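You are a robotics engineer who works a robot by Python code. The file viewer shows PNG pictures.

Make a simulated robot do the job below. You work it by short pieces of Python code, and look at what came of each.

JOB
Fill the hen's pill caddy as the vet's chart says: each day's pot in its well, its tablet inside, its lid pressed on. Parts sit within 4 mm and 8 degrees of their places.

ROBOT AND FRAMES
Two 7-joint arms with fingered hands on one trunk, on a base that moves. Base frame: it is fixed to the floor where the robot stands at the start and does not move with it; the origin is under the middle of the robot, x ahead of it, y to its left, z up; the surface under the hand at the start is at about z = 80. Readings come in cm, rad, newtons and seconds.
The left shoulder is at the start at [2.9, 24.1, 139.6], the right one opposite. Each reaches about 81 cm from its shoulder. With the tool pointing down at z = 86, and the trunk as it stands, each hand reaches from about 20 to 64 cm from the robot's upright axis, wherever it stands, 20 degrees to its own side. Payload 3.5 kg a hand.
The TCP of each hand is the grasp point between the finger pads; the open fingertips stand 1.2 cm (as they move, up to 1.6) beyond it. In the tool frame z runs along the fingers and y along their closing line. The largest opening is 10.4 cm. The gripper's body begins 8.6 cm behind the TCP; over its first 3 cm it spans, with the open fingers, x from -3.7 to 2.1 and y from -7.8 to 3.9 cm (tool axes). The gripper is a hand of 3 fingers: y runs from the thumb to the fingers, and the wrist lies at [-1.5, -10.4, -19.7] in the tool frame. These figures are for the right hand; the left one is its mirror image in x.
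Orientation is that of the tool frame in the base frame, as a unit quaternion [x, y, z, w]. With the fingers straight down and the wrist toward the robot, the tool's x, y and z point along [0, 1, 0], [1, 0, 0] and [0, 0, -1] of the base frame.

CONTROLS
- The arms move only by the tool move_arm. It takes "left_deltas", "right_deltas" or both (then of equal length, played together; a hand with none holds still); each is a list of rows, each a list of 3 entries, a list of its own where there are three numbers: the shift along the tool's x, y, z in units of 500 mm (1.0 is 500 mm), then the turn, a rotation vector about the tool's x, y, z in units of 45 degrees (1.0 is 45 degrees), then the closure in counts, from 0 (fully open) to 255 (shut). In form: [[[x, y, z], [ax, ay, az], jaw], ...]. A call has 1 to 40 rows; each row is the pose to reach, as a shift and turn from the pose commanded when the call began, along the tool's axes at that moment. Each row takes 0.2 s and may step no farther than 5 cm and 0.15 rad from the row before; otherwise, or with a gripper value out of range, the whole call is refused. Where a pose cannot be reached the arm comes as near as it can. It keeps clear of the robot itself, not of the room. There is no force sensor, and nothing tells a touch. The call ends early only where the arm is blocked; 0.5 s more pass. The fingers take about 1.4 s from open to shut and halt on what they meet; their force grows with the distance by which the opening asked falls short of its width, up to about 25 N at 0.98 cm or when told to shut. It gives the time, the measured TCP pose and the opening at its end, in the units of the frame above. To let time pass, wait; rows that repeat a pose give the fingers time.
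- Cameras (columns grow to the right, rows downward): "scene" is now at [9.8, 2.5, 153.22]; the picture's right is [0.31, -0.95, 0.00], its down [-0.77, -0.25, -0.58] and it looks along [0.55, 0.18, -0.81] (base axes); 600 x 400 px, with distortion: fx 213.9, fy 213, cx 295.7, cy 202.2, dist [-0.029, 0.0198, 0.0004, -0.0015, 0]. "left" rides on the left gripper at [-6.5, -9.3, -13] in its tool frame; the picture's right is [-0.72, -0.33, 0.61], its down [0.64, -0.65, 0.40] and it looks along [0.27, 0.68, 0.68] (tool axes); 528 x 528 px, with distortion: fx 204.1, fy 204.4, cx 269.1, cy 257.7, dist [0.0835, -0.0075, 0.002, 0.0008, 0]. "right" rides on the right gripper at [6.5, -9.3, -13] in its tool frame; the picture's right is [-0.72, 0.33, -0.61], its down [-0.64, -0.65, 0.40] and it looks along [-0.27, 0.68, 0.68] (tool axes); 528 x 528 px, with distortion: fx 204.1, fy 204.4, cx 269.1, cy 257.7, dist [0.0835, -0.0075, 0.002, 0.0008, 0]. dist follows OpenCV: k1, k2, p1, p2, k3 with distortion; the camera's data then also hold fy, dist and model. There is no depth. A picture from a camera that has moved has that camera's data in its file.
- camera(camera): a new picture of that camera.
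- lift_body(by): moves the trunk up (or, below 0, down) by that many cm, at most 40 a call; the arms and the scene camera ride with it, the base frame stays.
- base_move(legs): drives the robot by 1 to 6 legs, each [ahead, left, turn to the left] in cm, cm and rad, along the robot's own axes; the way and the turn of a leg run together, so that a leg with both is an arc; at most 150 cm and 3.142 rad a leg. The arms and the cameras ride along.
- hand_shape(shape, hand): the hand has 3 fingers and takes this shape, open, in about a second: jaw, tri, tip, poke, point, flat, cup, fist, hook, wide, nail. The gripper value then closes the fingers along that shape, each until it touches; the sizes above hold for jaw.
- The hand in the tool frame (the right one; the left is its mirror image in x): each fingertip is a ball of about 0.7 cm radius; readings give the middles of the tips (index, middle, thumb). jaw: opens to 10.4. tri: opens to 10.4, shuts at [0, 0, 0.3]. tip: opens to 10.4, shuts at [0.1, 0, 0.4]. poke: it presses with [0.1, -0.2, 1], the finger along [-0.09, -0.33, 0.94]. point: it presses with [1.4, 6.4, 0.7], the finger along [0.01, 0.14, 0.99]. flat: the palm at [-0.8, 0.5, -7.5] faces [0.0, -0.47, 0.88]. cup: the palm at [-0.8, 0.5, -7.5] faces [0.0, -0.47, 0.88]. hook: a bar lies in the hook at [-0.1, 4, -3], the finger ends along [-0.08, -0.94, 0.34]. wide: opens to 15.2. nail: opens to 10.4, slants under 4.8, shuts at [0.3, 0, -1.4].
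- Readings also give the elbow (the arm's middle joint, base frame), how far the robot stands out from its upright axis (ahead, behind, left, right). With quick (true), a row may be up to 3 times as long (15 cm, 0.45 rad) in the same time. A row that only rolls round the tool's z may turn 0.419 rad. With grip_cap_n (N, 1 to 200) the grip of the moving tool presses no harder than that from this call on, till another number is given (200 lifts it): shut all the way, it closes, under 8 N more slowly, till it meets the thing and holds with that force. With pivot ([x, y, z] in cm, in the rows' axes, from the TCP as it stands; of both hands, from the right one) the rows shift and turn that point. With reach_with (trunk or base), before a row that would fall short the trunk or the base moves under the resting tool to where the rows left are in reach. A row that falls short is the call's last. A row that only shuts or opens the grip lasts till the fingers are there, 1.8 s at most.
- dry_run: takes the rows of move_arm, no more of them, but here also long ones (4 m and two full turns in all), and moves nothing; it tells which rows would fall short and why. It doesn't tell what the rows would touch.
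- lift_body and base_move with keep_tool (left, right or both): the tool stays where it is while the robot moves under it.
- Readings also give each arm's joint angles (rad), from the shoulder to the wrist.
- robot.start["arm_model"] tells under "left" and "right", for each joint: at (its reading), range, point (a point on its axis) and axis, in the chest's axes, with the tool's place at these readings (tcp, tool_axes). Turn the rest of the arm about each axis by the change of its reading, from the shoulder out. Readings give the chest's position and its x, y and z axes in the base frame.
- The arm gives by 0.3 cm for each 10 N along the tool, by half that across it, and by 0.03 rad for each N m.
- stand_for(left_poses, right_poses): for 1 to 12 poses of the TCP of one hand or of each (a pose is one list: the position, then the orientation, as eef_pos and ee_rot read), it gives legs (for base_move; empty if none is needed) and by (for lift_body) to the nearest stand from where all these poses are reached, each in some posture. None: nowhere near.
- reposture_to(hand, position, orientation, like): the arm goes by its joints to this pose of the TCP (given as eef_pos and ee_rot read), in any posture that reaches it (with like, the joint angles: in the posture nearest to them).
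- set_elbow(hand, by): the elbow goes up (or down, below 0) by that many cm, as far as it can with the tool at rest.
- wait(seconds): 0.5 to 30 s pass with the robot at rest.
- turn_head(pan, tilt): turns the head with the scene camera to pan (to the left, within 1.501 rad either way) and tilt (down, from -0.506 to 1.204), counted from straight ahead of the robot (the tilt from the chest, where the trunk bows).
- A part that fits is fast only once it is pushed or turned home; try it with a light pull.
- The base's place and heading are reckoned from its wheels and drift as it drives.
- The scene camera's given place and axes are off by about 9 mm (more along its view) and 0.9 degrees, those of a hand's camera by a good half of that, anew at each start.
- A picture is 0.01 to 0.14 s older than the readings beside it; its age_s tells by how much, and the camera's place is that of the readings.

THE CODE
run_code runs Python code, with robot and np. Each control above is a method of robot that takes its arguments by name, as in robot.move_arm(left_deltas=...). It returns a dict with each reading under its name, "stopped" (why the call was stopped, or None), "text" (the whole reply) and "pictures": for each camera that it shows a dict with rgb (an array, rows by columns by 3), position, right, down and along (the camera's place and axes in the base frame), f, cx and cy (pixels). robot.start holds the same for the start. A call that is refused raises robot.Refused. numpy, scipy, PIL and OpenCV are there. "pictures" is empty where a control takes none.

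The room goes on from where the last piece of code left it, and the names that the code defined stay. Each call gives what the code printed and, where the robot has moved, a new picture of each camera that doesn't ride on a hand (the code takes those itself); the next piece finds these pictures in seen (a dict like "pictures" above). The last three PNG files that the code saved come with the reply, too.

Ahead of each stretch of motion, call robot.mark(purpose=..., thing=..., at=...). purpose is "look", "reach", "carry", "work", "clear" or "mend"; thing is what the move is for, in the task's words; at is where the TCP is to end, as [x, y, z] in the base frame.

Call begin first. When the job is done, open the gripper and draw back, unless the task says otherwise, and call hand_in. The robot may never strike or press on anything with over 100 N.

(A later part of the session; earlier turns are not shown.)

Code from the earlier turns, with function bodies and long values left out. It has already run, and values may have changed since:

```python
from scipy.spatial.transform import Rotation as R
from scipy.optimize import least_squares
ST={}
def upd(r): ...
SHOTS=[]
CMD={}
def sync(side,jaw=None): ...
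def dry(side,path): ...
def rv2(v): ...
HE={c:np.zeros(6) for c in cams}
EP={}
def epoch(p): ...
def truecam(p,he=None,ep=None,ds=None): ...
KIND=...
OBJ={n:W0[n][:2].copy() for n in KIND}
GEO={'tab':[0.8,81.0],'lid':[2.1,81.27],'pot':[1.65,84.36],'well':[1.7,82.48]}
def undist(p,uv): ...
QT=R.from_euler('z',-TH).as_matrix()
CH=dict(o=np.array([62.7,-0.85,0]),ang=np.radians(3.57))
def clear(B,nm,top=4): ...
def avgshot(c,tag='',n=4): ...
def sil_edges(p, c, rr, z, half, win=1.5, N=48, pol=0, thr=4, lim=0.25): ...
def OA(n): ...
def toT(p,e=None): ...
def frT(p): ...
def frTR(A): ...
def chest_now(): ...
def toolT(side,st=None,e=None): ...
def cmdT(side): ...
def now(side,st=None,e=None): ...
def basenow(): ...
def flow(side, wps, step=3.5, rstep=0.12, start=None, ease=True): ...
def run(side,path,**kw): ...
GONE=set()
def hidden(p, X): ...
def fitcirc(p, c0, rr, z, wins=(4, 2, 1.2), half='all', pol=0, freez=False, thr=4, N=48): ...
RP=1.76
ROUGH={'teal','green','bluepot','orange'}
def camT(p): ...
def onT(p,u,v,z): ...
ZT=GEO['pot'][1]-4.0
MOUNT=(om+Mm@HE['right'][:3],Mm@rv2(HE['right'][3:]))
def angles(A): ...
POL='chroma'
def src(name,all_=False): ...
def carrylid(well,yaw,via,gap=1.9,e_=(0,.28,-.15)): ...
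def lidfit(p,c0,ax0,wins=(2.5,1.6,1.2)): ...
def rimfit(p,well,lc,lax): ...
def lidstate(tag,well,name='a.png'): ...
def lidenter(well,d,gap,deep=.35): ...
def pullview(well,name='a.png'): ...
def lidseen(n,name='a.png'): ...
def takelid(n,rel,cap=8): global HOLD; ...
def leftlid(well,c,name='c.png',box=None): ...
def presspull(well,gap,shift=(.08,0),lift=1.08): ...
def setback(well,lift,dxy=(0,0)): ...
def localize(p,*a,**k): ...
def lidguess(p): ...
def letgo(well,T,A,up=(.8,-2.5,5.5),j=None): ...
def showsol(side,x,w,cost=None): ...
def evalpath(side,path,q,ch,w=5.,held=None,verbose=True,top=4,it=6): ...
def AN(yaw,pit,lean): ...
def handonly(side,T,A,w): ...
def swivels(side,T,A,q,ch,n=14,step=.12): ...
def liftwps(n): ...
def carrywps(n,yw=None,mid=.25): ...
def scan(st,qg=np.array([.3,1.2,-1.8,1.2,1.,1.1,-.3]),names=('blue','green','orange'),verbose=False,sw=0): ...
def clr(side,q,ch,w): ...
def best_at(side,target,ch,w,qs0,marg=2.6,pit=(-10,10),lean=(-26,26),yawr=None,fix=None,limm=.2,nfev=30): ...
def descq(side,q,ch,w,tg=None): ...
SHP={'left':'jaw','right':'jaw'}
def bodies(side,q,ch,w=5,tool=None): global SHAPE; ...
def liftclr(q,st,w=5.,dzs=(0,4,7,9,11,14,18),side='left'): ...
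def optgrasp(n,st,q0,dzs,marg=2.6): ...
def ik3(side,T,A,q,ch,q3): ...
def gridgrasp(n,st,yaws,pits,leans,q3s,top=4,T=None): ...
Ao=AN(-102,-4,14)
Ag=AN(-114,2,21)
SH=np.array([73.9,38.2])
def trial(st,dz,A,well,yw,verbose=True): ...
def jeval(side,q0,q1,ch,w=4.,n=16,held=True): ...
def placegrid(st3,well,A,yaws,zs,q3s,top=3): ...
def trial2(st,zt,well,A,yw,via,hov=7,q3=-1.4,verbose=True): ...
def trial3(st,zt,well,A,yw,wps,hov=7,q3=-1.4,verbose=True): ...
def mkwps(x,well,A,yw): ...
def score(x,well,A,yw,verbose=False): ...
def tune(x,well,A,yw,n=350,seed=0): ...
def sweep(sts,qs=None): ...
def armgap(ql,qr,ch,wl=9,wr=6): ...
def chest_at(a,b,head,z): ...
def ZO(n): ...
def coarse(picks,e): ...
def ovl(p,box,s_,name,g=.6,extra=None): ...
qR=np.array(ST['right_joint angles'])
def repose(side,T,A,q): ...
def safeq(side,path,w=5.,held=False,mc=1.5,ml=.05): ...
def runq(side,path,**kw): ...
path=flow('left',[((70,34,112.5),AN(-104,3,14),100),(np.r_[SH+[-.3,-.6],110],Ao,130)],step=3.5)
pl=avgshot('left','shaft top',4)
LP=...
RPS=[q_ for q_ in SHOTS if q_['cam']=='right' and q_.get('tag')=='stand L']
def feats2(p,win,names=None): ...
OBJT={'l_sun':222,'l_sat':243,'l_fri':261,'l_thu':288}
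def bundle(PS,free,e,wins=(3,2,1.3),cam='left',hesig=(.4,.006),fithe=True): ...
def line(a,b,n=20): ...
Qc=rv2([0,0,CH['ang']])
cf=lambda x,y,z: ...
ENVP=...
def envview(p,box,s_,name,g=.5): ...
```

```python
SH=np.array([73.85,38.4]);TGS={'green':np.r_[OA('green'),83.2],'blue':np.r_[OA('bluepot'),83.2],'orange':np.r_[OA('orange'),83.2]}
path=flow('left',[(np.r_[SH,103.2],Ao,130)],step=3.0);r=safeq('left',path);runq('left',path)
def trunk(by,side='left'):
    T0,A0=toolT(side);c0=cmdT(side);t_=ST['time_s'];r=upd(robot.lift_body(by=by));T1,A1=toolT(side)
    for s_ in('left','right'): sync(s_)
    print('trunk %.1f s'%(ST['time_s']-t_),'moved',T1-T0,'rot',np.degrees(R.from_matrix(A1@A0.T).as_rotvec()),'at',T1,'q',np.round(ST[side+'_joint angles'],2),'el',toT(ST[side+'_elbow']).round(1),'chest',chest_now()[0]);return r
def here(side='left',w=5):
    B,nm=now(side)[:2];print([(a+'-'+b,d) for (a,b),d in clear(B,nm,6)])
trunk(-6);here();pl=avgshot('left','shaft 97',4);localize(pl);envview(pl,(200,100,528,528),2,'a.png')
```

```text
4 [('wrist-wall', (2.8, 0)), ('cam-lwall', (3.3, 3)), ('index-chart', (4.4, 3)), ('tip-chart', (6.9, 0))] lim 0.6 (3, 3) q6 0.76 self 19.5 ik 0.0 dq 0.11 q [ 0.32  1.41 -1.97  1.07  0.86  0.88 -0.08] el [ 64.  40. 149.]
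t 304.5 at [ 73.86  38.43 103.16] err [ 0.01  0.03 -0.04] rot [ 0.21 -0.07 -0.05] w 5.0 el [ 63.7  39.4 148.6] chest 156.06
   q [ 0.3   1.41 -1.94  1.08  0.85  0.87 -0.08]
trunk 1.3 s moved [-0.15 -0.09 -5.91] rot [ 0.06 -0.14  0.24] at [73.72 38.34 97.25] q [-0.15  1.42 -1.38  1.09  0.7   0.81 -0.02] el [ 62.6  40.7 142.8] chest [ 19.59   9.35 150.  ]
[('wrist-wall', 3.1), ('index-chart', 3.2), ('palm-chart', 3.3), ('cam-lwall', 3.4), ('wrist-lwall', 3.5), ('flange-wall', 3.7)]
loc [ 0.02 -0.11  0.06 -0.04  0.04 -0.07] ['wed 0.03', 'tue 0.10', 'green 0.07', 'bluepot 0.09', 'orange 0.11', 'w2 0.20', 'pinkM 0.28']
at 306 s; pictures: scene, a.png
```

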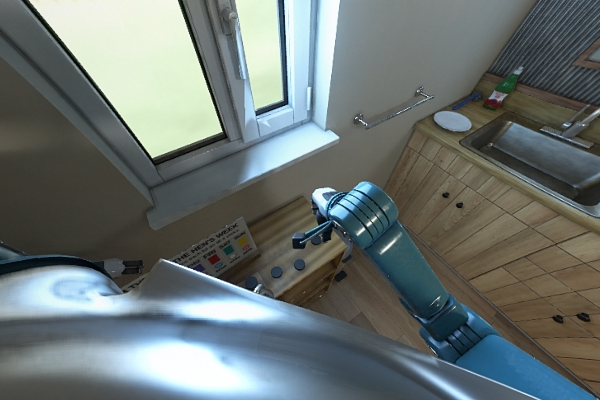

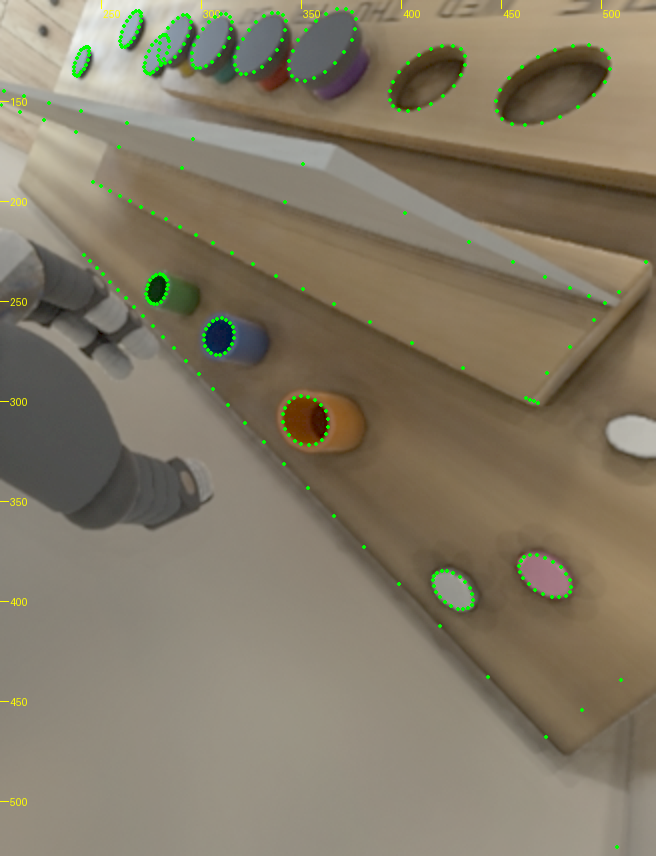

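```python
print('right',ST['right_joint angles'],'was',qR,toT(ST['right_elbow']))
X=onT(pl,518,317.5,80.88);print('w3',X);OBJ['w3']=(QT.T@X)[:2];KIND['w3']='tab'
f_=fitcirc(pl,X,*GEO['tab'],wins=(4,2,1.2));print(f_);OBJ['w3']=(QT.T@f_[0])[:2]
q=np.array(ST['left_joint angles']);stL=tuple(np.r_[basenow(),139]);chL=chest_at(*stL)
for nm_,T_,A_,zc in(('shaft 91',np.r_[SH,91.],Ao,143.8),('shaft 86',np.r_[SH,86.2],Ao,139),('blue',TGS['blue'],Ag,139)):
    print(nm_);ch=chest_at(*stL[:3],zc);qq=q
    for q3 in(-2.3,-1.9,-1.4,-1.,-.6,-.3,0,.3):
        qq,e=ik3('left',T_,A_,qq,ch,q3);D,nm,_,_,pts,B=clr('left',qq,ch,5.);fa=np.isin(nm,['forearm','elbow','upper'])
        print('  ',qq.round(2),pts[3].round(0),'forearm-chart %.1f arm-lwall %.1f wrist-wall %.1f'%(D[fa,5].min(),D[fa,3].min(),D[nm=='wrist',1].min()))
```

```text
right [0.482, 0.009, -0.976, 2.105, 0.068, -1.812, 0.606] was [ 0.69  0.13 -1.15  2.1   0.26 -1.76  0.87] [ 12.83 -18.   124.18]
w3 [65.85 47.87 80.88]
(array([65.85, 47.87, 80.88]), 29, 0.19)
shaft 91
   [ 0.57  1.38 -2.3   1.08  0.98  0.93 -0.13] [ 64.  38. 136.] forearm-chart 9.7 arm-lwall 5.1 wrist-wall 3.1
   [ 0.27  1.41 -1.9   1.08  0.84  0.88 -0.08] [ 64.  40. 136.] forearm-chart 9.7 arm-lwall 4.8 wrist-wall 3.1
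   [-0.13  1.42 -1.4   1.08  0.7   0.83 -0.01] [ 63.  41. 136.] forearm-chart 9.6 arm-lwall 4.5 wrist-wall 3.0
   [-0.44  1.4  -1.    1.08  0.56  0.8   0.05] [ 62.  42. 136.] forearm-chart 9.6 arm-lwall 4.2 wrist-wall 2.9
   [-0.71  1.35 -0.6   1.08  0.36  0.76  0.15] [ 61.  43. 136.] forearm-chart 9.4 arm-lwall 3.8 wrist-wall 2.8
   [-0.86  1.27 -0.3   1.08  0.11  0.74  0.29] [ 59.  44. 135.] forearm-chart 9.1 arm-lwall 3.4 wrist-wall 2.8
   [-0.92  1.13  0.    1.08 -0.3   0.75  0.51] [ 56.  46. 134.] forearm-chart 8.6 arm-lwall 2.3 wrist-wall 2.8
   [-0.86  0.93  0.3   1.08 -0.81  0.86  0.76] [ 52.  47. 131.] forearm-chart 7.7 arm-lwall 1.7 wrist-wall 3.0
shaft 86
   [ 0.57  1.38 -2.3   1.08  0.98  0.93 -0.13] [ 65.  38. 131.] forearm-chart 5.6 arm-lwall 5.2 wrist-wall 3.1
   [ 0.27  1.41 -1.9   1.08  0.85  0.88 -0.08] [ 64.  39. 132.] forearm-chart 5.6 arm-lwall 4.8 wrist-wall 3.1
   [-0.13  1.42 -1.4   1.08  0.71  0.84 -0.02] [ 63.  41. 132.] forearm-chart 5.5 arm-lwall 4.5 wrist-wall 3.0
   [-0.44  1.4  -1.    1.08  0.57  0.8   0.04] [ 62.  42. 132.] forearm-chart 5.4 arm-lwall 4.2 wrist-wall 2.9
   [-0.71  1.35 -0.6   1.08  0.37  0.76  0.14] [ 61.  43. 131.] forearm-chart 5.2 arm-lwall 3.9 wrist-wall 2.8
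   [-0.86  1.27 -0.3   1.08  0.12  0.74  0.28] [ 59.  44. 131.] forearm-chart 4.9 arm-lwall 3.5 wrist-wall 2.8
   [-0.92  1.13  0.    1.08 -0.28  0.75  0.5 ] [ 56.  46. 129.] forearm-chart 4.5 arm-lwall 2.4 wrist-wall 2.8
   [-0.86  0.94  0.3   1.08 -0.8   0.86  0.75] [ 53.  46. 126.] forearm-chart 3.7 arm-lwall 1.8 wrist-wall 3.0
blue
   [ 0.6   1.23 -2.3   1.01  1.02  1.   -0.32] [ 65.  35. 128.] forearm-chart 3.1 arm-lwall 10.3 wrist-wall 2.7
   [ 0.35  1.27 -1.9   1.01  0.81  0.92 -0.24] [ 64.  37. 128.] forearm-chart 2.9 arm-lwall 9.8 wrist-wall 2.7
   [ 0.02  1.28 -1.4   1.01  0.57  0.86 -0.14] [ 63.  39. 128.] forearm-chart 2.6 arm-lwall 9.3 wrist-wall 2.5
   [-0.23  1.25 -1.    1.01  0.34  0.82 -0.03] [ 61.  40. 127.] forearm-chart 2.2 arm-lwall 8.2 wrist-wall 2.5
   [-0.45  1.18 -0.6   1.01  0.04  0.8   0.12] [ 59.  42. 126.] forearm-chart 1.7 arm-lwall 7.0 wrist-wall 2.4
   [-0.55  1.08 -0.3   1.01 -0.27  0.81  0.28] [ 57.  43. 125.] forearm-chart 1.0 arm-lwall 6.2 wrist-wall 2.5
   [-0.59  0.94  0.    1.01 -0.65  0.87  0.46] [ 54.  43. 123.] forearm-chart -0.1 arm-lwall 5.8 wrist-wall 2.6
   [-0.55  0.77  0.3   1.01 -1.06  1.02  0.61] [ 52.  43. 120.] forearm-chart -1.1 arm-lwall 6.3 wrist-wall 2.8
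at 306 s; pictures: none, as the robot has not moved
```

```python
import inspect
def show_src(*ns):
    for n in ns:
        try:
            print(src(n))
        except Exception as e:
            print('##',n,e)
show_src('upd','sync','cmdT','toolT','mark','flow','run','safeq','runq','repose','trunk','here','evalpath','AN','RA','avgshot','crop','view','overlay')
```

```text
] is None else w[2])\n    d=[max(np.linalg.norm(Ps[i+1]-Ps[i])/step,np.linalg.norm(cv2.Rodrigues(As[i].T@As[i+1])[0])/rstep,.3) for i in range(len(Ps)-1)]\n    t=np.r_[0,np.cumsum(d)];fp=PchipInterpolator(t,np.array(Ps));fj=PchipInterpolator(t,Js);fr=Slerp(t,R.from_matrix(np.array(As)))\n    tt=np.linspace(0,t[-1],400);X=fp(tt);Q=fr(tt)\n    ds=np.maximum(np.maximum(np.linalg.norm(np.diff(X,axis=0),axis=1)/step,(Q[:-1].inv()*Q[1:]).magnitude()/rstep),1e-6);s_=np.r_[0,np.cumsum(ds)]\n    n=max(1,int(np.ceil(s_[-1]+(1 if ease and s_[-1]>1 else 0)-1e-6)));w=np.ones(n)\n    if ease and n>2: w[0]=.6;w[-1]=.45\n    u=np.interp(np.cumsum(w)/w.sum()*s_[-1],s_,tt);u=np.minimum(u,t[-1]);u[-1]=t[-1]\n    return [(QT.T@fp(x),QT.T@fr(x).as_matrix(),float(fj(x))) for x in u]'), (28, 'def flow(side,wps,step=3.5,rstep=0.12,start=None,ease=True):\n    # smooth path through waypoints in the table frame: (pos,A,jaw); rows come back in the table frame too\n    p,M,j=start or (*cmdT(side),CMD[side][2]);Ps=[p];As=[M];Js=[j]\n    for w in wps:\n        Ps.append(Ps[-1] if w[0] is None else np.array(w[0],float));As.append(As[-1] if w[1] is None else w[1]);Js.append(Js[-1] if w[2] is None else w[2])\n    d=[max(np.linalg.norm(Ps[i+1]-Ps[i])/step,np.linalg.norm(cv2.Rodrigues(As[i].T@As[i+1])[0])/rstep,.3) for i in range(len(Ps)-1)]\n    t=np.r_[0,np.cumsum(d)];fp=PchipInterpolator(t,np.array(Ps));fj=PchipInterpolator(t,Js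);fr=Slerp(t,R.from_matrix(np.array(As)))\n    tt=np.linspace(0,t[-1],400);X=fp(tt);Q=fr(tt)\n    ds=np.maximum(np.maximum(np.linalg.norm(np.diff(X,axis=0),axis=1)/step,(Q[:-1].inv()*Q[1:]).magnitude()/rstep),1e-6);s_=np.r_[0,np.cumsum(ds)]\n    n=max(1,int(np.ceil(s_[-1]+(1 if ease and s_[-1]>1 else 0)-1e-6)));w=np.ones(n)\n    if ease and n>2: w[0]=.6;w[-1]=.45\n    u=np.interp(np.cumsum(w)/w.sum()*s_[-1],s_,tt);u=np.minimum(u,t[-1]);u[-1]=t[-1]\n    return [(fp(x),fr(x).as_matrix(),float(fj(x))) for x in u]')]
[(10, "def run(side,path,**kw):\n    for i in range(0,len(path),40):\n        pa=path[i:i+40]\n        r=upd(robot.move_arm(**{side+'_deltas':rows(side,pa)},**kw))\n        CMD[side]=[pa[-1][0].copy(),pa[-1][1].copy(),int(round(pa[-1][2]))]\n        p,M=meas(side)\n        e=np.degrees(R.from_matrix(M@CMD[side][1].T).as_rotvec())\n        print(side,'t',ST['time_s'],'ab',ab(p),'err',ab(p)-ab(CMD[side][0]),'rot',e,'w',ST[side+'_gripper_width'],'elbow',ab(ST[side+'_elbow']))\n        if r.get('stopped'):\n            print(r['text'][:600]);sync(side);raise RuntimeError('stopped')\n    return r"), (28, "def run(side,path,**kw):\n    for i in range(0,len(path),40):\n        pa=path[i:i+40]\n        r=upd(robot.move_arm(**{side+'_deltas':rows(side,pa)},**kw))\n        CMD[side]=[frT(pa[-1][0]),frTR(pa[-1][1]),int(round(pa[-1][2]))]\n        p,M=toolT(side);e=np.degrees(R.from_matrix(M@pa[-1][1].T).as_rotvec())\n        print('t',ST['time_s'],'at',p,'err',p-pa[-1][0],'rot',e,'w',ST[side+'_gripper_width'],'el',toT(ST[side+'_elbow']).round(1),'chest',ST['chest position'][2])\n        if r.get('stopped') or 'short' in r['text'] or 'block' in r['text']:\n            print([l for l in r['text'].split('\\n') if not l.startswith(('left_','right_'))])\n            if r.get('stopped'):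 sync(side);raise RuntimeError('stopped')\n    return r")]
[(188, "def safeq(side,path,w=5.,held=False,mc=1.5,ml=.05):\n    r=evalpath(side,path,np.array(ST[side+'_joint angles']),chest_now(),w=w,held=held);t=dry(side,path)\n    assert t.startswith('every row'),t[:500]\n    assert r['cl']>=mc and r['lim']>ml,(r['cl'],r['lim']);return r")]
[(188, "def runq(side,path,**kw):\n    r=run(side,path,**kw);print('   q',np.round(ST[side+'_joint angles'],2));return r")]
[(185, "def repose(side,T,A,q):\n    r=upd(robot.reposture_to(hand=side,position=[float(v) for v in frT(T)],orientation=[float(v) for v in R.from_matrix(frTR(A)).as_quat()],like=[float(v) for v in q]))\n    CMD[side]=[frT(T),frTR(A),CMD[side][2]];p_,M_=toolT(side);print('t',ST['time_s'],'at',p_,'err',p_-T,'rot',np.degrees(R.from_matrix(M_@A.T).as_rotvec()),'q',ST[side+'_joint angles'],'el',toT(ST[side+'_elbow']).round(1),'chest',ST['chest position'][2]);return r")]
[(191, "def trunk(by,side='left'):\n    T0,A0=toolT(side);c0=cmdT(side);t_=ST['time_s'];r=upd(robot.lift_body(by=by));T1,A1=toolT(side)\n    for s_ in('left','right'): sync(s_)\n    print('trunk %.1f s'%(ST['time_s']-t_),'moved',T1-T0,'rot',np.degrees(R.from_matrix(A1@A0.T).as_rotvec()),'at',T1,'q',np.round(ST[side+'_joint angles'],2),'el',toT(ST[side+'_elbow']).round(1),'chest',chest_now()[0]);return r")]
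[(191, "def here(side='left',w=5):\n    B,nm=now(side)[:2];print([(a+'-'+b,d) for (a,b),d in clear(B,nm,6)])")]
[(165, "def evalpath(side,path,q,ch,w=5.,held=None,verbose=True,top=4,it=6):\n    worst={};lim=9;lj=None;sd=99;q6=9;me=0;qs=[];els=[];dq=0\n    for k,(p_,M_,j) in enumerate(path):\n        q1,e=ik(side,p_,M_,q,ch,it=it);dq=max(dq,np.abs(q1-q).max()) if k else 0;q=q1;me=max(me,e);qs.append(q);B,nm,_,_,pts=bodies(side,q,ch,w);els.append(pts[3])\n        sd=min(sd,selfd(B,nm,ch).min())\n        D=envd(B[:,:3])-B[:,3:];fg=np.isin(nm,['tip','index','middle','thumb']);D[fg,0]+=5;D[fg,7]+=5\n        for c_ in np.argsort(D.min(0))[:3]:\n            key=str(nm[D[:,c_].argmin()])+'-'+ENVN[c_];v=round(float(D[:,c_].min()),1)\n            if v<worst.get(key,(99,0))[0]: worst[key]=(v,k)\n        if held:\n            Dh=envd(p_+np.array([[0,0,.5],[0,0,-1.0]]))[:,1:7].min()-2.2\n            if Dh<worst.get('load',(99,0))[0]: worst['load']=(round(float(Dh),1),k)\n        l=np.minimum(q-QR[side][:,0],QR[side][:,1]-q)\n        if l.min()<lim: lim=l.min();lj=(int(l.argmin())+1,k)\n        q6=min(q6,abs(q[5]))\n    ws=sorted(worst.items(),key=lambda kv:kv[1])[:top]\n    if verbose: print(len(path),ws,'lim',round(lim,2),lj,'q6',round(q6,2),'self',round(sd,1),'ik',round(me,3),'dq',round(dq,2),'q',q.round(2),'el',pts[3].round(0))\n    return dict(cl=ws[0][1][0],lim=lim,q6=q6,sd=sd,me=me,qs=np.array(qs),els=np.array(els),ws=ws)")]
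[(165, 'def AN(yaw,pit,lean): return RA(yaw,-pit,lean)')]
[(21, 'def RA(yaw,pitch=0,roll=0): return Rdown(yaw,pitch,roll)')]
[(23, "def avgshot(c,tag='',n=4):\n    p=shot(c,tag);acc=p['rgb'].astype(float)\n    for k in range(n-1): acc+=robot.camera(camera=c)['pictures'][c]['rgb']\n    p['rgb']=np.clip(acc/n+.5,0,255).astype(np.uint8);p['g']=acc/n;return p")]
[(3, "def crop(p,box,s,name,g=0.7,grid=10,marks=None):\n    from PIL import ImageDraw\n    im=Image.fromarray(p['rgb']).crop(box).resize(((box[2]-box[0])*s,(box[3]-box[1])*s),Image.BICUBIC)\n    im=Image.fromarray(np.clip((np.array(im)/255.)**g*255,0,255).astype(np.uint8))\n    d=ImageDraw.Draw(im)\n    if grid:\n        for u in range((box[0]//grid+1)*grid,box[2],grid):\n            x=(u-box[0]+.5)*s; d.line([(x,0),(x,8)],fill=(255,255,0)); d.text((x+2,8),str(u),fill=(255,255,0))\n        for v in range((box[1]//grid+1)*grid,box[3],grid):\n            y=(v-box[1]+.5)*s; d.line([(0,y),(8,y)],fill=(255,255,0)); d.text((10,y-5),str(v),fill=(255,255,0))\n    if marks is not None:\n        for u,v in marks:\n            x=(u-box[0]+.5)*s;y=(v-box[1]+.5)*s\n            d.ellipse([x-1.5,y-1.5,x+1.5,y+1.5],fill=(0,255,0))\n    im.save(name)")]
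[(29, 'def view(p,X,name,half=45,s_=8,rings=(),g=.65,balls=False):\n    o,M=truecam(p);u,v=projM(o,M,p,QT.T@np.array(X,float))[0];box=(int(u-half),int(v-half),int(u+half),int(v+half));mk=[]\n    for c,rr,z in rings: mk+=list(projM(o,M,p,circ((QT.T@np.r_[c[:2],0])[:2],rr,z,28)))\n    if balls: mk+=ballmarks(p)\n    crop(p,box,s_,name,g=g,grid=20,marks=mk)')]
[(12, 'def overlay(p,box,s_,name,extra=None,g=0.7,objs=True):\n    o,M=truecam(p);mk=[]\n    for n in (OBJ if objs else []):\n        X=circ(OBJ[n],*GEO[KIND[n]],n=20)\n        if ((X-o)@M)[:,2].min()>2 and np.abs(((X-o)@M)[:,:2]/((X-o)@M)[:,2:]).max()<1.5: mk+=list(projM(o,M,p,X))\n    if extra is not None: mk+=list(projM(o,M,p,np.array(extra)))\n    crop(p,box,s_,name,g=g,grid=20 if s_>2 else 50,marks=mk)')]
at 306 s; pictures: none, as the robot has not moved
```

```python
show_src('localize','fitcirc','cylfit','refit','sethold','heldin','relc','potgrasp','potseen','takepot','inhand','overwell','alignpot','enter','potpose','seat','level')
```

```text
29, "def potgrasp(n,A,depth=1.1):\n    c=np.r_[OA(n),GEO['pot'][1]-depth];return c-A@np.array([-.2,.08,.37])"), (80, "def potgrasp(n,A,depth=1.3):\n    c=np.r_[OA(n),GEO['pot'][1]-depth];return c-A@np.array([-.12,0,.37])")]
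[(81, "def potseen(n,name='a.png',loc=True):\n    p=avgshot('right','pre '+n,3)\n    f_=fitcirc(p,OA(n),*GEO['pot'],wins=(4,2,1.2));o,M=camT(p)\n    rel=MOUNT[0]+MOUNT[1]@(M.T@(f_[0]-o));T,A=cmdT('right');X=T+A@rel\n    print(n,'seen',f_,'map',OA(n),'top in cmd coords',X);view(p,f_[0]-[0,0,1],name,half=50,s_=8,rings=[(f_[0],*GEO['pot'])]);return p,X")]
[(37, "def takepot(n,G,A,extra=()):\n    run('right',flow('right',list(extra)+[(G,A,130)],step=1.5)+[(G,A,255)],grip_cap_n=10)\n    GONE.add(n);p=avgshot('right',n+' closed');localize(p,near=OA(n),verbose=False)\n    c,ax,info=cylfit(p,np.r_[OA(n),GEO['pot'][1]],np.array([0,0,1.]),RP,4.0,GEO['pot'][0],wins=(3.5,2,1.2));sethold(p,c,ax)\n    global HOLD\n    T,A_=cmdT('right');HOLD=(A_.T@(c-p['ds'][:3]@QT.T*0-T),A_.T@np.array([0,0,1.]))\n    print('ds',p['ds'][:3],'pot',c,'map',OA(n),'tilt',np.degrees(ax[:2]),info,'in tool',HOLD[0],ST['right_fingertips'])\n    view(p,c-1.5*ax,'b.png',half=45,rings=[(c[:2],GEO['pot'][0],c[2]),((c-4*ax)[:2],RP,(c-4*ax)[2])]);return p"), (55, "def takepot(n,G,A,extra=(),cap=8):\n    T0,A0=cmdT('right');j=CMD['right'][2]\n    run('right',flow('right',list(extra)+[(G,A,j)],step=1.5)+[(G,A,255)],grip_cap_n=cap)\n    GONE.add(n);p=avgshot('right',n+' closed',2);localize(p,near=OA(n),verbose=False)\n    c,ax,info=cylfit(p,np.r_[OA(n),GEO['pot'][1]],np.array([0,0,1.]),RP,4.0,GEO['pot'][0],wins=(3.5,2,1.2));sethold(p,c,ax)\n    global HOLD\n    T,A_=cmdT('right');HOLD=(A_.T@(c-T),A_.T@np.array([0,0,1.]))\n    print('ds',p['ds'][:3],'pot',c,'map',OA(n),'tilt',np.degrees(ax[:2]),info,'in tool',HOLD[0],ST['right_fingertips'])\n    view(p,c-1.5*ax,'b.png',half=45,rings=[(c[:2],GEO['pot'][0],c[2]),((c-4*ax)[:2],RP,(c-4*ax)[2])]);return p"), (82, "def takepot(n,G,A,cap=8):\n    global HOLD\n    j=CMD['right'][2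]\n    run('right',flow('right',[(G,A,j)],step=1.4)+[(G,A,255)],grip_cap_n=cap)\n    GONE.add(n);p=avgshot('right',n+' closed',3)\n    # the camera's height from the pot standing on the table: use both readings\n    c,ax,info=cylfit(p,np.r_[OA(n),GEO['pot'][1]],np.array([0,0,1.]),RP,4.0,GEO['pot'][0],wins=(3.5,2,1.2),pol=POL);sethold(p,c,ax)\n    HOLD=(relc(),MOUNT[1]@HC[1]);T_,A_=toolT('right')\n    print('pot',c,'map',OA(n),'tilt',np.degrees(ax[:2]),info,'in tool',HOLD[0],'by tcp reading',A_.T@(c-T_),ST['right_fingertips'])\n    view(p,c-1.5*ax,'b.png',half=45,rings=[(c[:2],GEO['pot'][0],c[2]),((c-4*ax)[:2],RP,(c-4*ax)[2])]);return p")]
[(55, "def inhand(tag,name=None,n=2):\n    p=avgshot('right',tag,n);c0,ax0=heldin(p);c,ax,info=cylfit(p,c0,ax0,RP,4.0,GEO['pot'][0],wins=(4,2,1.2),tsig=.1,zsig=.1);A=cmdT('right')[1]\n    print(tag,'shift in tool',A.T@(c-c0),'turn',np.degrees(A.T@np.cross(ax0,ax)),info,ST['right_gripper_width'])\n    if name: view(p,c-1.5*ax,name,half=45,rings=[(c0[:2],GEO['pot'][0],c0[2]),((c0-4*ax0)[:2],RP,(c0-4*ax0)[2])])\n    return p,c,ax"), (82, "def inhand(tag,name='c.png',n=2):\n    global HOLD\n    p=avgshot('right',tag,n);c0,ax0=heldin(p);c,ax,info=cylfit(p,c0,ax0,RP,4.0,GEO['pot'][0],wins=(3,2,1.2),pol=POL);A=cmdT('right')[1]\n    print(tag,'shift in tool',A.T@(c-c0),'tilt',np.degrees(ax[:2]),info,ST['right_gripper_width'])\n    view(p,c-1.5*ax,name,half=45,rings=[(c[:2],GEO['pot'][0],c[2]),((c-4*ax)[:2],RP,(c-4*ax)[2])])\n    sethold(p,c,ax);HOLD=(relc(),MOUNT[1]@HC[1]);return p,c,ax")]
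[(31, "def overwell(well,A,gap):\n    return np.r_[OA(well),GEO['well'][1]+gap]-A@(HOLD[0]-4.0*HOLD[1])")]
[(32, "def alignpot(well,name='a.png'):\n    global HOLD\n    p=avgshot('right','over '+well);c0,ax0=held();c,ax,info=cylfit(p,c0,ax0,RP,4.0,GEO['pot'][0]);bt=c-4*ax\n    T,A=toolT('right');HOLD=(A.T@(c-T),A.T@ax);w=wellnow(p,well);d=w-bt[:2]\n    print('\\n pot moved',c-c0,'tilt',np.degrees(ax[:2]),info,'gap',round(bt[2]-GEO['well'][1],2),'corr',d)\n    view(p,c-3*ax,name,half=45,rings=[(w,*GEO['well']),(bt[:2],RP,bt[2])])\n    return d,bt[2]-GEO['well'][1]"), (34, "def alignpot(well,name='a.png'):\n    p=avgshot('right','over '+well);localize(p,skip=[well],near=OA(well),verbose=False)\n    c0,ax0=heldin(p);c,ax,info=cylfit(p,c0,ax0,RP,4.0,GEO['pot'][0]);bt=c-4*ax;d=OA(well)-bt[:2]\n    print('ds',p['ds'][:3],'moved',c-c0,'tilt',np.degrees(ax[:2]),info,'top',c,'corr',d,'gap',round(bt[2]-GEO['well'][1],2))\n    view(p,c-2.5*ax,name,half=45,rings=[(OA(well),*GEO['well']),(bt[:2],RP,bt[2]),(c[:2],GEO['pot'][0],c[2])])\n    return d,bt[2]-GEO['well'][1],c,ax,p"), (58, "def alignpot(well,name='a.png'):\n    p=avgshot('right','over '+well,3);localize(p,skip=[well],near=OA(well),verbose=False)\n    c0,ax0=heldin(p);c,ax,info=cylfit(p,c0,ax0,RP,4.0,GEO['pot'][0],pol=POL,wins=(3,2,1.2));bt=c-4*ax;d=OA(well)-bt[:2]\n    print('ds',p['ds'][:3],'moved',c-c0,'tilt',np.degrees(ax[:2]),info,'top',c,'corr',d,'by top',OA(well)-c[:2],'gap',round(bt[2]-GEO['well'][1],2))\n    view(p,c-2.5*ax,name,half=45,rings=[(OA(well),*GEO['well']),(bt[:2],RP,bt[2]),(c[:2],GEO['pot'][0],c[2])])\n    return d,bt[2]-GEO['well'][1],c,ax,p"), (86, "def alignpot(well,name='a.png'):\n    p=avgshot('right','over '+well,3);localize(p,skip=[well],near=OA(well),verbose=False)\n    c0,ax0=heldin(p);c,ax,info=cylfit(p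,c0,ax0,RP,4.0,GEO['pot'][0],pol=POL,wins=(4,2,1.2),tsig=.1,zsig=.1);bt=c-4*ax;d=OA(well)-bt[:2]\n    print('ds',p['ds'][:3],'moved',c-c0,'tilt',np.degrees(ax[:2]),info,'top',c,'corr',d,'by top',OA(well)-c[:2],'gap',round(bt[2]-GEO['well'][1],2))\n    ex=np.concatenate([ringpts(c,ax,RP),ringpts(c,ax,1.43),ringpts(bt,ax,RP),circ(OA(well),*GEO['well'],n=28)])@QT\n    overlay(p,(205,265,305,350),7,name,extra=ex,objs=False,g=.55)\n    return d,bt[2]-GEO['well'][1],c,ax,p")]
[(38, "def enter(well,d,gap,deep=.45):\n    T,A=cmdT('right');T=T+[d[0],d[1],-gap]\n    run('right',[(T+[0,0,min(gap,.35)],A,255),(T+[0,0,.05],A,255),(T+[0,0,-.2],A,255),(T+[0,0,-deep],A,255)])\n    return alignpot(well)")]
[(86, "def potpose(bt,ax,bt2,ax2):\n    # command that takes the held pot from foot bt / axis ax to foot bt2 / axis ax2\n    T,A=cmdT('right');ax2=np.array(ax2,float)/np.linalg.norm(ax2);v=np.cross(ax,ax2);Q=rv2(v/np.linalg.norm(v)*np.arcsin(np.linalg.norm(v)))\n    return np.array(bt2)+Q@(T-bt),Q@A,255")]
[(39, "def seat(well,c,thing,nxt,step=4):\n    T,A=cmdT('right');d=np.clip((OA(well)-c[:2])*.7,-.1,.1);T=T+[d[0],d[1],ZP-c[2]-.08]\n    run('right',[((T+cmdT('right')[0])/2,A,255),(T,A,255)])\n    mark('clear',thing,T+nxt)\n    run('right',[(T,A,150)]+flow('right',[(T+[0,0,2.6],A,135),(T+nxt,A,130)],step=2.4,start=(T,A,150)))\n    GONE.add(well);FULL.add(well)\n    p=avgshot('right',well+' placed');localize(p,skip=[well],near=OA(well),verbose=False)\n    f_=fitcirc(p,OA(well),GEO['pot'][0],ZP);print('placed',f_,fitcirc(p,OA(well),GEO['pot'][0],ZP,freez=True),'well',OA(well))\n    n='p_'+well;KIND[n]='pot';OBJ[n]=(QT.T@f_[0])[:2];ZOBJ[n]=ZP\n    view(p,np.r_[OA(well),84],'a.png',half=45,rings=[(OA(well),*GEO['well']),(OA(well),GEO['pot'][0],ZP)])"), (84, "def seat(well,c,thing,nxt,jo=158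):\n    T,A=cmdT('right');d=np.clip((OA(well)-c[:2])*.7,-.1,.1);T=T+[d[0],d[1],ZP-c[2]-.08]\n    run('right',[((T+cmdT('right')[0])/2,A,255),(T,A,255)])\n    mark('clear',thing,T+nxt)\n    run('right',[(T,A,jo)]+flow('right',[(T+[0,0,2.8],A,jo-5),(T+nxt,A,135)],step=2.4,start=(T,A,jo)))\n    GONE.add(well);FULL.add(well)\n    p=avgshot('right',well+' placed');localize(p,skip=[well],near=OA(well),verbose=False)\n    f_=fitcirc(p,OA(well),GEO['pot'][0],ZP);print('placed',f_,fitcirc(p,OA(well),GEO['pot'][0],ZP,freez=True),'well',OA(well))\n    n='p_'+well;KIND[n]='pot';OBJ[n]=(QT.T@f_[0])[:2];ZOBJ[n]=ZP\n    view(p,np.r_[OA(well),84],'b.png',half=60,s_=6,rings=[(OA(well),*GEO['well']),(OA(well),GEO['pot'][0],ZP)])")]
[(56, 'def level(A,frac=1.):\n    ax=A@HOLD[1];return rv2(np.cross(ax,[0,0,1.])*frac)@A')]
at 306 s; pictures: none, as the robot has not moved
```

```python
def ls(*ns):
    for n in ns:
        try: print(src(n)[-1][1])
        except Exception as e: print('##',n,e)
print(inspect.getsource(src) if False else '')
ls('upd','sync','cmdT','toolT','mark','shot','truecam','camT','localize','fitcirc','cylfit','sethold','heldin','relc','ringpts','circ','onT','OA','Rdown','now','bodies')
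print(MOUNT,HE,GEO,POL,RP,SHP)
```

```text
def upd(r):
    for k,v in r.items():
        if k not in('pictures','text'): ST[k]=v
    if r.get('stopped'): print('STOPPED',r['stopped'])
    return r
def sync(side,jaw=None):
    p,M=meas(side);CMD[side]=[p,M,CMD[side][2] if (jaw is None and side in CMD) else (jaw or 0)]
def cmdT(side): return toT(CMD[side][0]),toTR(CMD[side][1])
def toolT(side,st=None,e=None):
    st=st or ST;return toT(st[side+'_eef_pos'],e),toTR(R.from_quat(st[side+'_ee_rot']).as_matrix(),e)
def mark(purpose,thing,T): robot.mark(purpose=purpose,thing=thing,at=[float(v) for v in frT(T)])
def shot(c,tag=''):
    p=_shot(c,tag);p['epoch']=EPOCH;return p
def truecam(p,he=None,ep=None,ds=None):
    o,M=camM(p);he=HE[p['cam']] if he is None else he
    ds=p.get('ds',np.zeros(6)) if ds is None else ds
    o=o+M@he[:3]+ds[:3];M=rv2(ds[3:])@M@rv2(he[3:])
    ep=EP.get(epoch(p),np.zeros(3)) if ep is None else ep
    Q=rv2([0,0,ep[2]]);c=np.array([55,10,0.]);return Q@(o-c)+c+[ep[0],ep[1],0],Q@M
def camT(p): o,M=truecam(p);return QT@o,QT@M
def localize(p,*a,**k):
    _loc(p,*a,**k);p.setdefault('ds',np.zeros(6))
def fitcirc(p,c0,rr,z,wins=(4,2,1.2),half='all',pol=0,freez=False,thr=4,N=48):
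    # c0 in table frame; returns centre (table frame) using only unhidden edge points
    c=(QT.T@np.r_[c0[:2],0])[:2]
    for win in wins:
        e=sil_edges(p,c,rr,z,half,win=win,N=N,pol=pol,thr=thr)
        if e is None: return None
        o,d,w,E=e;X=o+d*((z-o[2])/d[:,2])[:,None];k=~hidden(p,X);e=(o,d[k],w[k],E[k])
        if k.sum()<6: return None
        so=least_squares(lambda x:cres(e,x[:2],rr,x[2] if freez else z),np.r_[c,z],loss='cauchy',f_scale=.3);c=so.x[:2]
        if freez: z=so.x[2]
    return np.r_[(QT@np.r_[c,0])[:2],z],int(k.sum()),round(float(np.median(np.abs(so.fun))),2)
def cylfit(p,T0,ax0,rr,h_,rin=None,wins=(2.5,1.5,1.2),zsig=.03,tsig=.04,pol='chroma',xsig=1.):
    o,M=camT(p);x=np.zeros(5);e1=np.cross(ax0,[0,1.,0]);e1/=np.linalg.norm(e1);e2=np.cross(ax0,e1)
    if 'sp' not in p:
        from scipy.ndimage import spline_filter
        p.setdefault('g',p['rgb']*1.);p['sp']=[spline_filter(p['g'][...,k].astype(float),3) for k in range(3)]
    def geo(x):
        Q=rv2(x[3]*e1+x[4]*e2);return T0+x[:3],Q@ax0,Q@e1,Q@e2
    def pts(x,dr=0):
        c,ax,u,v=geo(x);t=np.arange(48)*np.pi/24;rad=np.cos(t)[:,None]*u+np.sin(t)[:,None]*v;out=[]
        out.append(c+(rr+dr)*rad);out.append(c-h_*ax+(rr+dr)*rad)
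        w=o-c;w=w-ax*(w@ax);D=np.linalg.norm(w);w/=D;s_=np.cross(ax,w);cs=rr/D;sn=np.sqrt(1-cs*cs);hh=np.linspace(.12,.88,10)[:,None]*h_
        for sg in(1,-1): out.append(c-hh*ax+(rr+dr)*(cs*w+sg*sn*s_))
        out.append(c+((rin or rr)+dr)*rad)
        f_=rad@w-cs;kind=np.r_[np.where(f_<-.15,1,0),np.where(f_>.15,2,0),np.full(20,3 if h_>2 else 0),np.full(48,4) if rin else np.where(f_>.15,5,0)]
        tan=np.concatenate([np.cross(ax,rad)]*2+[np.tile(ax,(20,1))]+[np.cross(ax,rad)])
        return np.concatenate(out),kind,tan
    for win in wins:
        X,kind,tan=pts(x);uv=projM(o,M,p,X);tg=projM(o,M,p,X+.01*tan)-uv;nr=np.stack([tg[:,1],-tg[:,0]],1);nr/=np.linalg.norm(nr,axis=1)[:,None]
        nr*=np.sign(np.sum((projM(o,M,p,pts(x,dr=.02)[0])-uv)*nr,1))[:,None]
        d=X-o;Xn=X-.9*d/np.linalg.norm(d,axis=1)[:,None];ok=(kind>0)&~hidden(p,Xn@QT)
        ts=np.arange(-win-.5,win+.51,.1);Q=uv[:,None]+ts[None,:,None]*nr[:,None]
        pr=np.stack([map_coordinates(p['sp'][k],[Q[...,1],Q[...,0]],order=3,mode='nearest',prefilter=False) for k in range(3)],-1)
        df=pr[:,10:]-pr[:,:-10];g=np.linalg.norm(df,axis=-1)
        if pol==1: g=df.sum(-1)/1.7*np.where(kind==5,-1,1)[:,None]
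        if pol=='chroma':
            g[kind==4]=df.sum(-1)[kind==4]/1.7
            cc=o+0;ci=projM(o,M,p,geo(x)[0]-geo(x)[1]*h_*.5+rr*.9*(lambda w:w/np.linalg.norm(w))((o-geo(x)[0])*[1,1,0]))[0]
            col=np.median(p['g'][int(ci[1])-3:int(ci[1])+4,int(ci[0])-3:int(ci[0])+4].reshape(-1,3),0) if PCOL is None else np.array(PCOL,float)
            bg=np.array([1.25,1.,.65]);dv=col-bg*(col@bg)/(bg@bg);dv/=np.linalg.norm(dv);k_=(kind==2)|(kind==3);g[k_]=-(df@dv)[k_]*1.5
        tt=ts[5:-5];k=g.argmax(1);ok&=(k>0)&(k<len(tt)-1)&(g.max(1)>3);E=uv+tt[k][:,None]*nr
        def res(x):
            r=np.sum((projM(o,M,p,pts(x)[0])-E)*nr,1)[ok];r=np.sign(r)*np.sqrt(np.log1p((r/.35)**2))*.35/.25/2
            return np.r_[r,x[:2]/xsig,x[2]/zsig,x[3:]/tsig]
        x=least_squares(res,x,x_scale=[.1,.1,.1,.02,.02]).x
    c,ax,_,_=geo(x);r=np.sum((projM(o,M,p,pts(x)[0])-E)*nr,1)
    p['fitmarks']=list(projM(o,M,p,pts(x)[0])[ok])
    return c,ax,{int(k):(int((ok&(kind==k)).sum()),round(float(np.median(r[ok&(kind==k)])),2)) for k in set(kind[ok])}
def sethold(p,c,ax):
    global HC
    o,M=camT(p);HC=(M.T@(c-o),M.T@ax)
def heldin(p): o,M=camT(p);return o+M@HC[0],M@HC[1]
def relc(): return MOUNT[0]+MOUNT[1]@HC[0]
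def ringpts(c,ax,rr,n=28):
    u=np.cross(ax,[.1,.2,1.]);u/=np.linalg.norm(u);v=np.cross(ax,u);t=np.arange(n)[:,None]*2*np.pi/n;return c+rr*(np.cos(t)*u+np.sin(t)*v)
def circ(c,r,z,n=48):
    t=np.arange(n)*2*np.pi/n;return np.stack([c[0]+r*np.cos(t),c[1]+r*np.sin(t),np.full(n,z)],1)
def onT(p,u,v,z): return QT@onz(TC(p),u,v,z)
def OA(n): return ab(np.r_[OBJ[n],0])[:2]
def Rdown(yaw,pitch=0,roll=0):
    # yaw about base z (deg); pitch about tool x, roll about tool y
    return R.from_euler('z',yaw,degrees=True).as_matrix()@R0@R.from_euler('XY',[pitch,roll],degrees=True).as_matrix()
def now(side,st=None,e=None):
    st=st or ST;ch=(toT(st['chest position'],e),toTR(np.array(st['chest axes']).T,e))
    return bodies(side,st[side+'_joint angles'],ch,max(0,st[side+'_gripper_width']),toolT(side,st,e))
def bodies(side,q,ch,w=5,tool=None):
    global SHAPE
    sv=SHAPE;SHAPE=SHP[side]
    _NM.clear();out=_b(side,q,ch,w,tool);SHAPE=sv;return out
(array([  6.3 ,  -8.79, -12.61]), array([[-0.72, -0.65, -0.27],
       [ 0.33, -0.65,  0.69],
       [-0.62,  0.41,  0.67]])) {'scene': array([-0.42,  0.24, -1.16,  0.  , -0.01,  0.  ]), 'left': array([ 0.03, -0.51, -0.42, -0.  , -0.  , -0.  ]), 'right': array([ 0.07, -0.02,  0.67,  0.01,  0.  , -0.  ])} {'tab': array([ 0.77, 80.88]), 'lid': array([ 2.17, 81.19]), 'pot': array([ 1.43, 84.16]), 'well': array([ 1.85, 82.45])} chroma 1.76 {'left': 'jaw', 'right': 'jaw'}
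at 306 s; pictures: none, as the robot has not moved
```

```python
ls('tabseen','nailtake','overpot','aligntab','droptab','tabin','lidgrasp','lidseen','golid','takelid','lidfit','lidguess','lidview','lidhand','overlid','rimfit','lidover','lidenter','lidstate','presspull','pullview','setback','letgo','lidon')
```

```text
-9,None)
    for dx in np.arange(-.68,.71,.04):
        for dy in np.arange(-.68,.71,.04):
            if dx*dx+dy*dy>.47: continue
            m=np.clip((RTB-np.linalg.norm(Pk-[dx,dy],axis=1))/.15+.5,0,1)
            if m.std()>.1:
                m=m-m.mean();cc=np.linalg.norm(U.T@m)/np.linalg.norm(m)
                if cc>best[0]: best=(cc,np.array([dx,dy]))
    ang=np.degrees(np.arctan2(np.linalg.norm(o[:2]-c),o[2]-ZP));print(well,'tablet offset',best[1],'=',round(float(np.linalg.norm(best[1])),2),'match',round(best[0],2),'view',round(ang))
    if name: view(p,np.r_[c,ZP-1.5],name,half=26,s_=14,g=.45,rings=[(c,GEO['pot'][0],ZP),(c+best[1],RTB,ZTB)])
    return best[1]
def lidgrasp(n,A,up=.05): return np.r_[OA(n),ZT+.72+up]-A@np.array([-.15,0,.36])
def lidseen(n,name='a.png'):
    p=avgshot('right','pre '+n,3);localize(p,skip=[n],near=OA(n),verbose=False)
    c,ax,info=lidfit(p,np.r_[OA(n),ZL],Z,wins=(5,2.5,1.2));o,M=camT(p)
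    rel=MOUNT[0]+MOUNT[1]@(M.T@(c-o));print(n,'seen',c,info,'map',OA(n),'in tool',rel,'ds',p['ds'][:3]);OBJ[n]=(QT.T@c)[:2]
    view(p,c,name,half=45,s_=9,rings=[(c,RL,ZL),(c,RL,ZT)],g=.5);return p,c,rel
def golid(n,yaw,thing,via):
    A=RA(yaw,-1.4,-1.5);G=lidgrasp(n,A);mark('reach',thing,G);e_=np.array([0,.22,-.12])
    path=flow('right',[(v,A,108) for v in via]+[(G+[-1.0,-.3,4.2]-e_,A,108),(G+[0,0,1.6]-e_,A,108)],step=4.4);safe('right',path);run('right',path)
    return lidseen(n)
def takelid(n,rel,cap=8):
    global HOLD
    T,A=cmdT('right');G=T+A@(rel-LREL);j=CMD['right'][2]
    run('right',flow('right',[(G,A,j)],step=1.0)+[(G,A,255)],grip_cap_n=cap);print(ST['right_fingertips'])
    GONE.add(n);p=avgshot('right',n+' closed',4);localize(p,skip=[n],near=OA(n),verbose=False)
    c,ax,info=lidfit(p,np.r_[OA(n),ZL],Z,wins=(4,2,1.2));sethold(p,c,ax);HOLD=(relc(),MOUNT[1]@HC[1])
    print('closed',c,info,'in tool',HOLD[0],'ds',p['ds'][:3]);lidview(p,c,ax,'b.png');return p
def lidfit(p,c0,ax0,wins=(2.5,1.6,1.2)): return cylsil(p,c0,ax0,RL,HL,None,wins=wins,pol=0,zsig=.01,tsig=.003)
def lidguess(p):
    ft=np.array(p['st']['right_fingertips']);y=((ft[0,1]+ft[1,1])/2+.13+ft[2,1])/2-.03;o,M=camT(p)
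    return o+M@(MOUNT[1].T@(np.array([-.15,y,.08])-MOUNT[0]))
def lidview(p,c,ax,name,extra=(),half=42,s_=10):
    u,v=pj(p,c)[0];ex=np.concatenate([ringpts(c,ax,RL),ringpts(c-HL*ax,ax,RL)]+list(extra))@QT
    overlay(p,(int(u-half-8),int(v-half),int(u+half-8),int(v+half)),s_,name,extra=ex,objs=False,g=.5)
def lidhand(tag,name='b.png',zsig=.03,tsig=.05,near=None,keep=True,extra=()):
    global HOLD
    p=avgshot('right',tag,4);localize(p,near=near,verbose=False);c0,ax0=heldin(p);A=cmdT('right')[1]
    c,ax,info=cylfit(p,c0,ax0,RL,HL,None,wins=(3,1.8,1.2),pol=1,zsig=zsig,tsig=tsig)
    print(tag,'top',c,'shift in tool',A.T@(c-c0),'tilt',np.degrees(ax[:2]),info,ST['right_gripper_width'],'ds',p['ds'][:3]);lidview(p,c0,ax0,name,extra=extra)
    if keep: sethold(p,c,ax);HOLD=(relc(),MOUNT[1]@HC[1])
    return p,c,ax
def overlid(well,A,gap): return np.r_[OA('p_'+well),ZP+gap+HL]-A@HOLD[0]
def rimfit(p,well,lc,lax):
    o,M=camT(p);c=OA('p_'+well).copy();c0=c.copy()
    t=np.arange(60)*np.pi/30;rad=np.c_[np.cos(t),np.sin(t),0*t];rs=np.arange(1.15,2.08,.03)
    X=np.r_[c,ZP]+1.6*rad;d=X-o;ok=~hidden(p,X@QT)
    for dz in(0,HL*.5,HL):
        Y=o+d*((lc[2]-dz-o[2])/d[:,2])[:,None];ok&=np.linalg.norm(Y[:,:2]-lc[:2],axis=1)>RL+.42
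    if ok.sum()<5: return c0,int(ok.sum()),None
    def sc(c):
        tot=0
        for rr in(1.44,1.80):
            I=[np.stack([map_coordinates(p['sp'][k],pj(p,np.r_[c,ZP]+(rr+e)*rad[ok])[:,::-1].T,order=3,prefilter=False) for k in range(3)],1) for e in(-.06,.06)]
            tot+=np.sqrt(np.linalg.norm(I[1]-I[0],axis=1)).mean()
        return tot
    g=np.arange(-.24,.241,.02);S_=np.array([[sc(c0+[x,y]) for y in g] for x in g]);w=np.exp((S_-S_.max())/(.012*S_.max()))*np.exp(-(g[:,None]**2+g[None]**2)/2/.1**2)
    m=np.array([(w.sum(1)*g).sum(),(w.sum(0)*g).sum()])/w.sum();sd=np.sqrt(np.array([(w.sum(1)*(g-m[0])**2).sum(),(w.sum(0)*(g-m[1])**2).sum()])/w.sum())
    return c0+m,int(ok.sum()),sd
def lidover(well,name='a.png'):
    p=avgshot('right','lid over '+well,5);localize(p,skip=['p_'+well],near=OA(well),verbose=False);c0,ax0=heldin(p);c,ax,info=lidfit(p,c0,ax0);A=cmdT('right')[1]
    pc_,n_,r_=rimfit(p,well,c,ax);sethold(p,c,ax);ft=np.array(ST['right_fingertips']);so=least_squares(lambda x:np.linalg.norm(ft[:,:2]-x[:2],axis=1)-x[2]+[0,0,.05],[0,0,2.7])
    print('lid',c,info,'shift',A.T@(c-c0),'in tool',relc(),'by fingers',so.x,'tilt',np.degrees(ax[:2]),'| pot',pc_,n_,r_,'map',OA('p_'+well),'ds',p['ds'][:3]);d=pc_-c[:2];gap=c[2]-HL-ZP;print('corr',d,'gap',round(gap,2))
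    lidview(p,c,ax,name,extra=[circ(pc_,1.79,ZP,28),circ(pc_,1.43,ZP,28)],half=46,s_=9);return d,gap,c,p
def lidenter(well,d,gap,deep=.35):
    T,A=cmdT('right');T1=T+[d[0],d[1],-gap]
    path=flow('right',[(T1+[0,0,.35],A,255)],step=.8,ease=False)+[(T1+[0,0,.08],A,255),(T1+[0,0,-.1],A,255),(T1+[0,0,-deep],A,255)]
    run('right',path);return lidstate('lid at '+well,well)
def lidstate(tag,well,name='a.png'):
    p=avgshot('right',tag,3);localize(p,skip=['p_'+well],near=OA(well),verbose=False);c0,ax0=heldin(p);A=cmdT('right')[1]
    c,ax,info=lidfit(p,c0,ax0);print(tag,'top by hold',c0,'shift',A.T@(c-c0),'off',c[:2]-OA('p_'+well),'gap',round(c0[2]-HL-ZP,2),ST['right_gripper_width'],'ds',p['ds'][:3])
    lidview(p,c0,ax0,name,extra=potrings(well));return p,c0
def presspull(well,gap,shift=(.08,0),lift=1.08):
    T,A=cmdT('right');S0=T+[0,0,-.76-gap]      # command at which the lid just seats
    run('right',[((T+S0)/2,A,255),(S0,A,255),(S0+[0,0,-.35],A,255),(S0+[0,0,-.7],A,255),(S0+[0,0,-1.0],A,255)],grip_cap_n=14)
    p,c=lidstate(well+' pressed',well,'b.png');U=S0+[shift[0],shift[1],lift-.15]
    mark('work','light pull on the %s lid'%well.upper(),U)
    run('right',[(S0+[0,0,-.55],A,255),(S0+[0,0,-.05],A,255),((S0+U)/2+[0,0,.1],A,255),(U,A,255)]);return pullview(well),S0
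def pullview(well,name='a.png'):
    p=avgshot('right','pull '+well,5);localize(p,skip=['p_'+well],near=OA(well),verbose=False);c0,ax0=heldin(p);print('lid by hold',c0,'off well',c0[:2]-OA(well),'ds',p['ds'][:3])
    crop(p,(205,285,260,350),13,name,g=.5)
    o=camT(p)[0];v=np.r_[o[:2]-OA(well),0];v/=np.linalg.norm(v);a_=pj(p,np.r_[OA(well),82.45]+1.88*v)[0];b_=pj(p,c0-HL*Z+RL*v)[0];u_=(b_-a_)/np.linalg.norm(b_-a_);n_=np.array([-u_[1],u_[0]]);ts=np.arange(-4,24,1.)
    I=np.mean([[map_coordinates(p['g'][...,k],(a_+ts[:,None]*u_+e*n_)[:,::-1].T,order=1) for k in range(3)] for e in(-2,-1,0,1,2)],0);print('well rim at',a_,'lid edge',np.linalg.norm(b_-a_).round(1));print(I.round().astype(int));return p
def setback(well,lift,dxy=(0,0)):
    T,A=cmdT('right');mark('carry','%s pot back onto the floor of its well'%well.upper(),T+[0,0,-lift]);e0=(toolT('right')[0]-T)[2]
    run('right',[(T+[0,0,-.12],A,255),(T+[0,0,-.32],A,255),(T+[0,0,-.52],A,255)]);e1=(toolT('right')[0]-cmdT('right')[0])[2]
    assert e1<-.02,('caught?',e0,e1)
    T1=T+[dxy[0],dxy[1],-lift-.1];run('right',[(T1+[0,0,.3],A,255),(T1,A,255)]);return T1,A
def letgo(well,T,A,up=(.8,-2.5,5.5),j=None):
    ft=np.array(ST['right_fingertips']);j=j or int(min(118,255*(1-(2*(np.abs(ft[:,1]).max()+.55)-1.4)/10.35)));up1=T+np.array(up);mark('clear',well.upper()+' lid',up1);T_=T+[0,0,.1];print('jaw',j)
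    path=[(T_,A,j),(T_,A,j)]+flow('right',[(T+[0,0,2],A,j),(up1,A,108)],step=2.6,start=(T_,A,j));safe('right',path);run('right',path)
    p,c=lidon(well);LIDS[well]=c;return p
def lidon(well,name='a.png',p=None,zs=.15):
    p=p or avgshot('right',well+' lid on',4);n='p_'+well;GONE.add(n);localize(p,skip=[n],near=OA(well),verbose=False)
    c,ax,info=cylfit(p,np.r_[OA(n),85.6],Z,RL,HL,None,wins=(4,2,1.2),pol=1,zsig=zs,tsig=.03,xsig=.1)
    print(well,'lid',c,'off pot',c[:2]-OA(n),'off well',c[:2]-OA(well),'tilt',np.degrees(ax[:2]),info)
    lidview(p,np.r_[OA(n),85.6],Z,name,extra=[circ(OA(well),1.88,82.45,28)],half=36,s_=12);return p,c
at 306 s; pictures: none, as the robot has not moved
```

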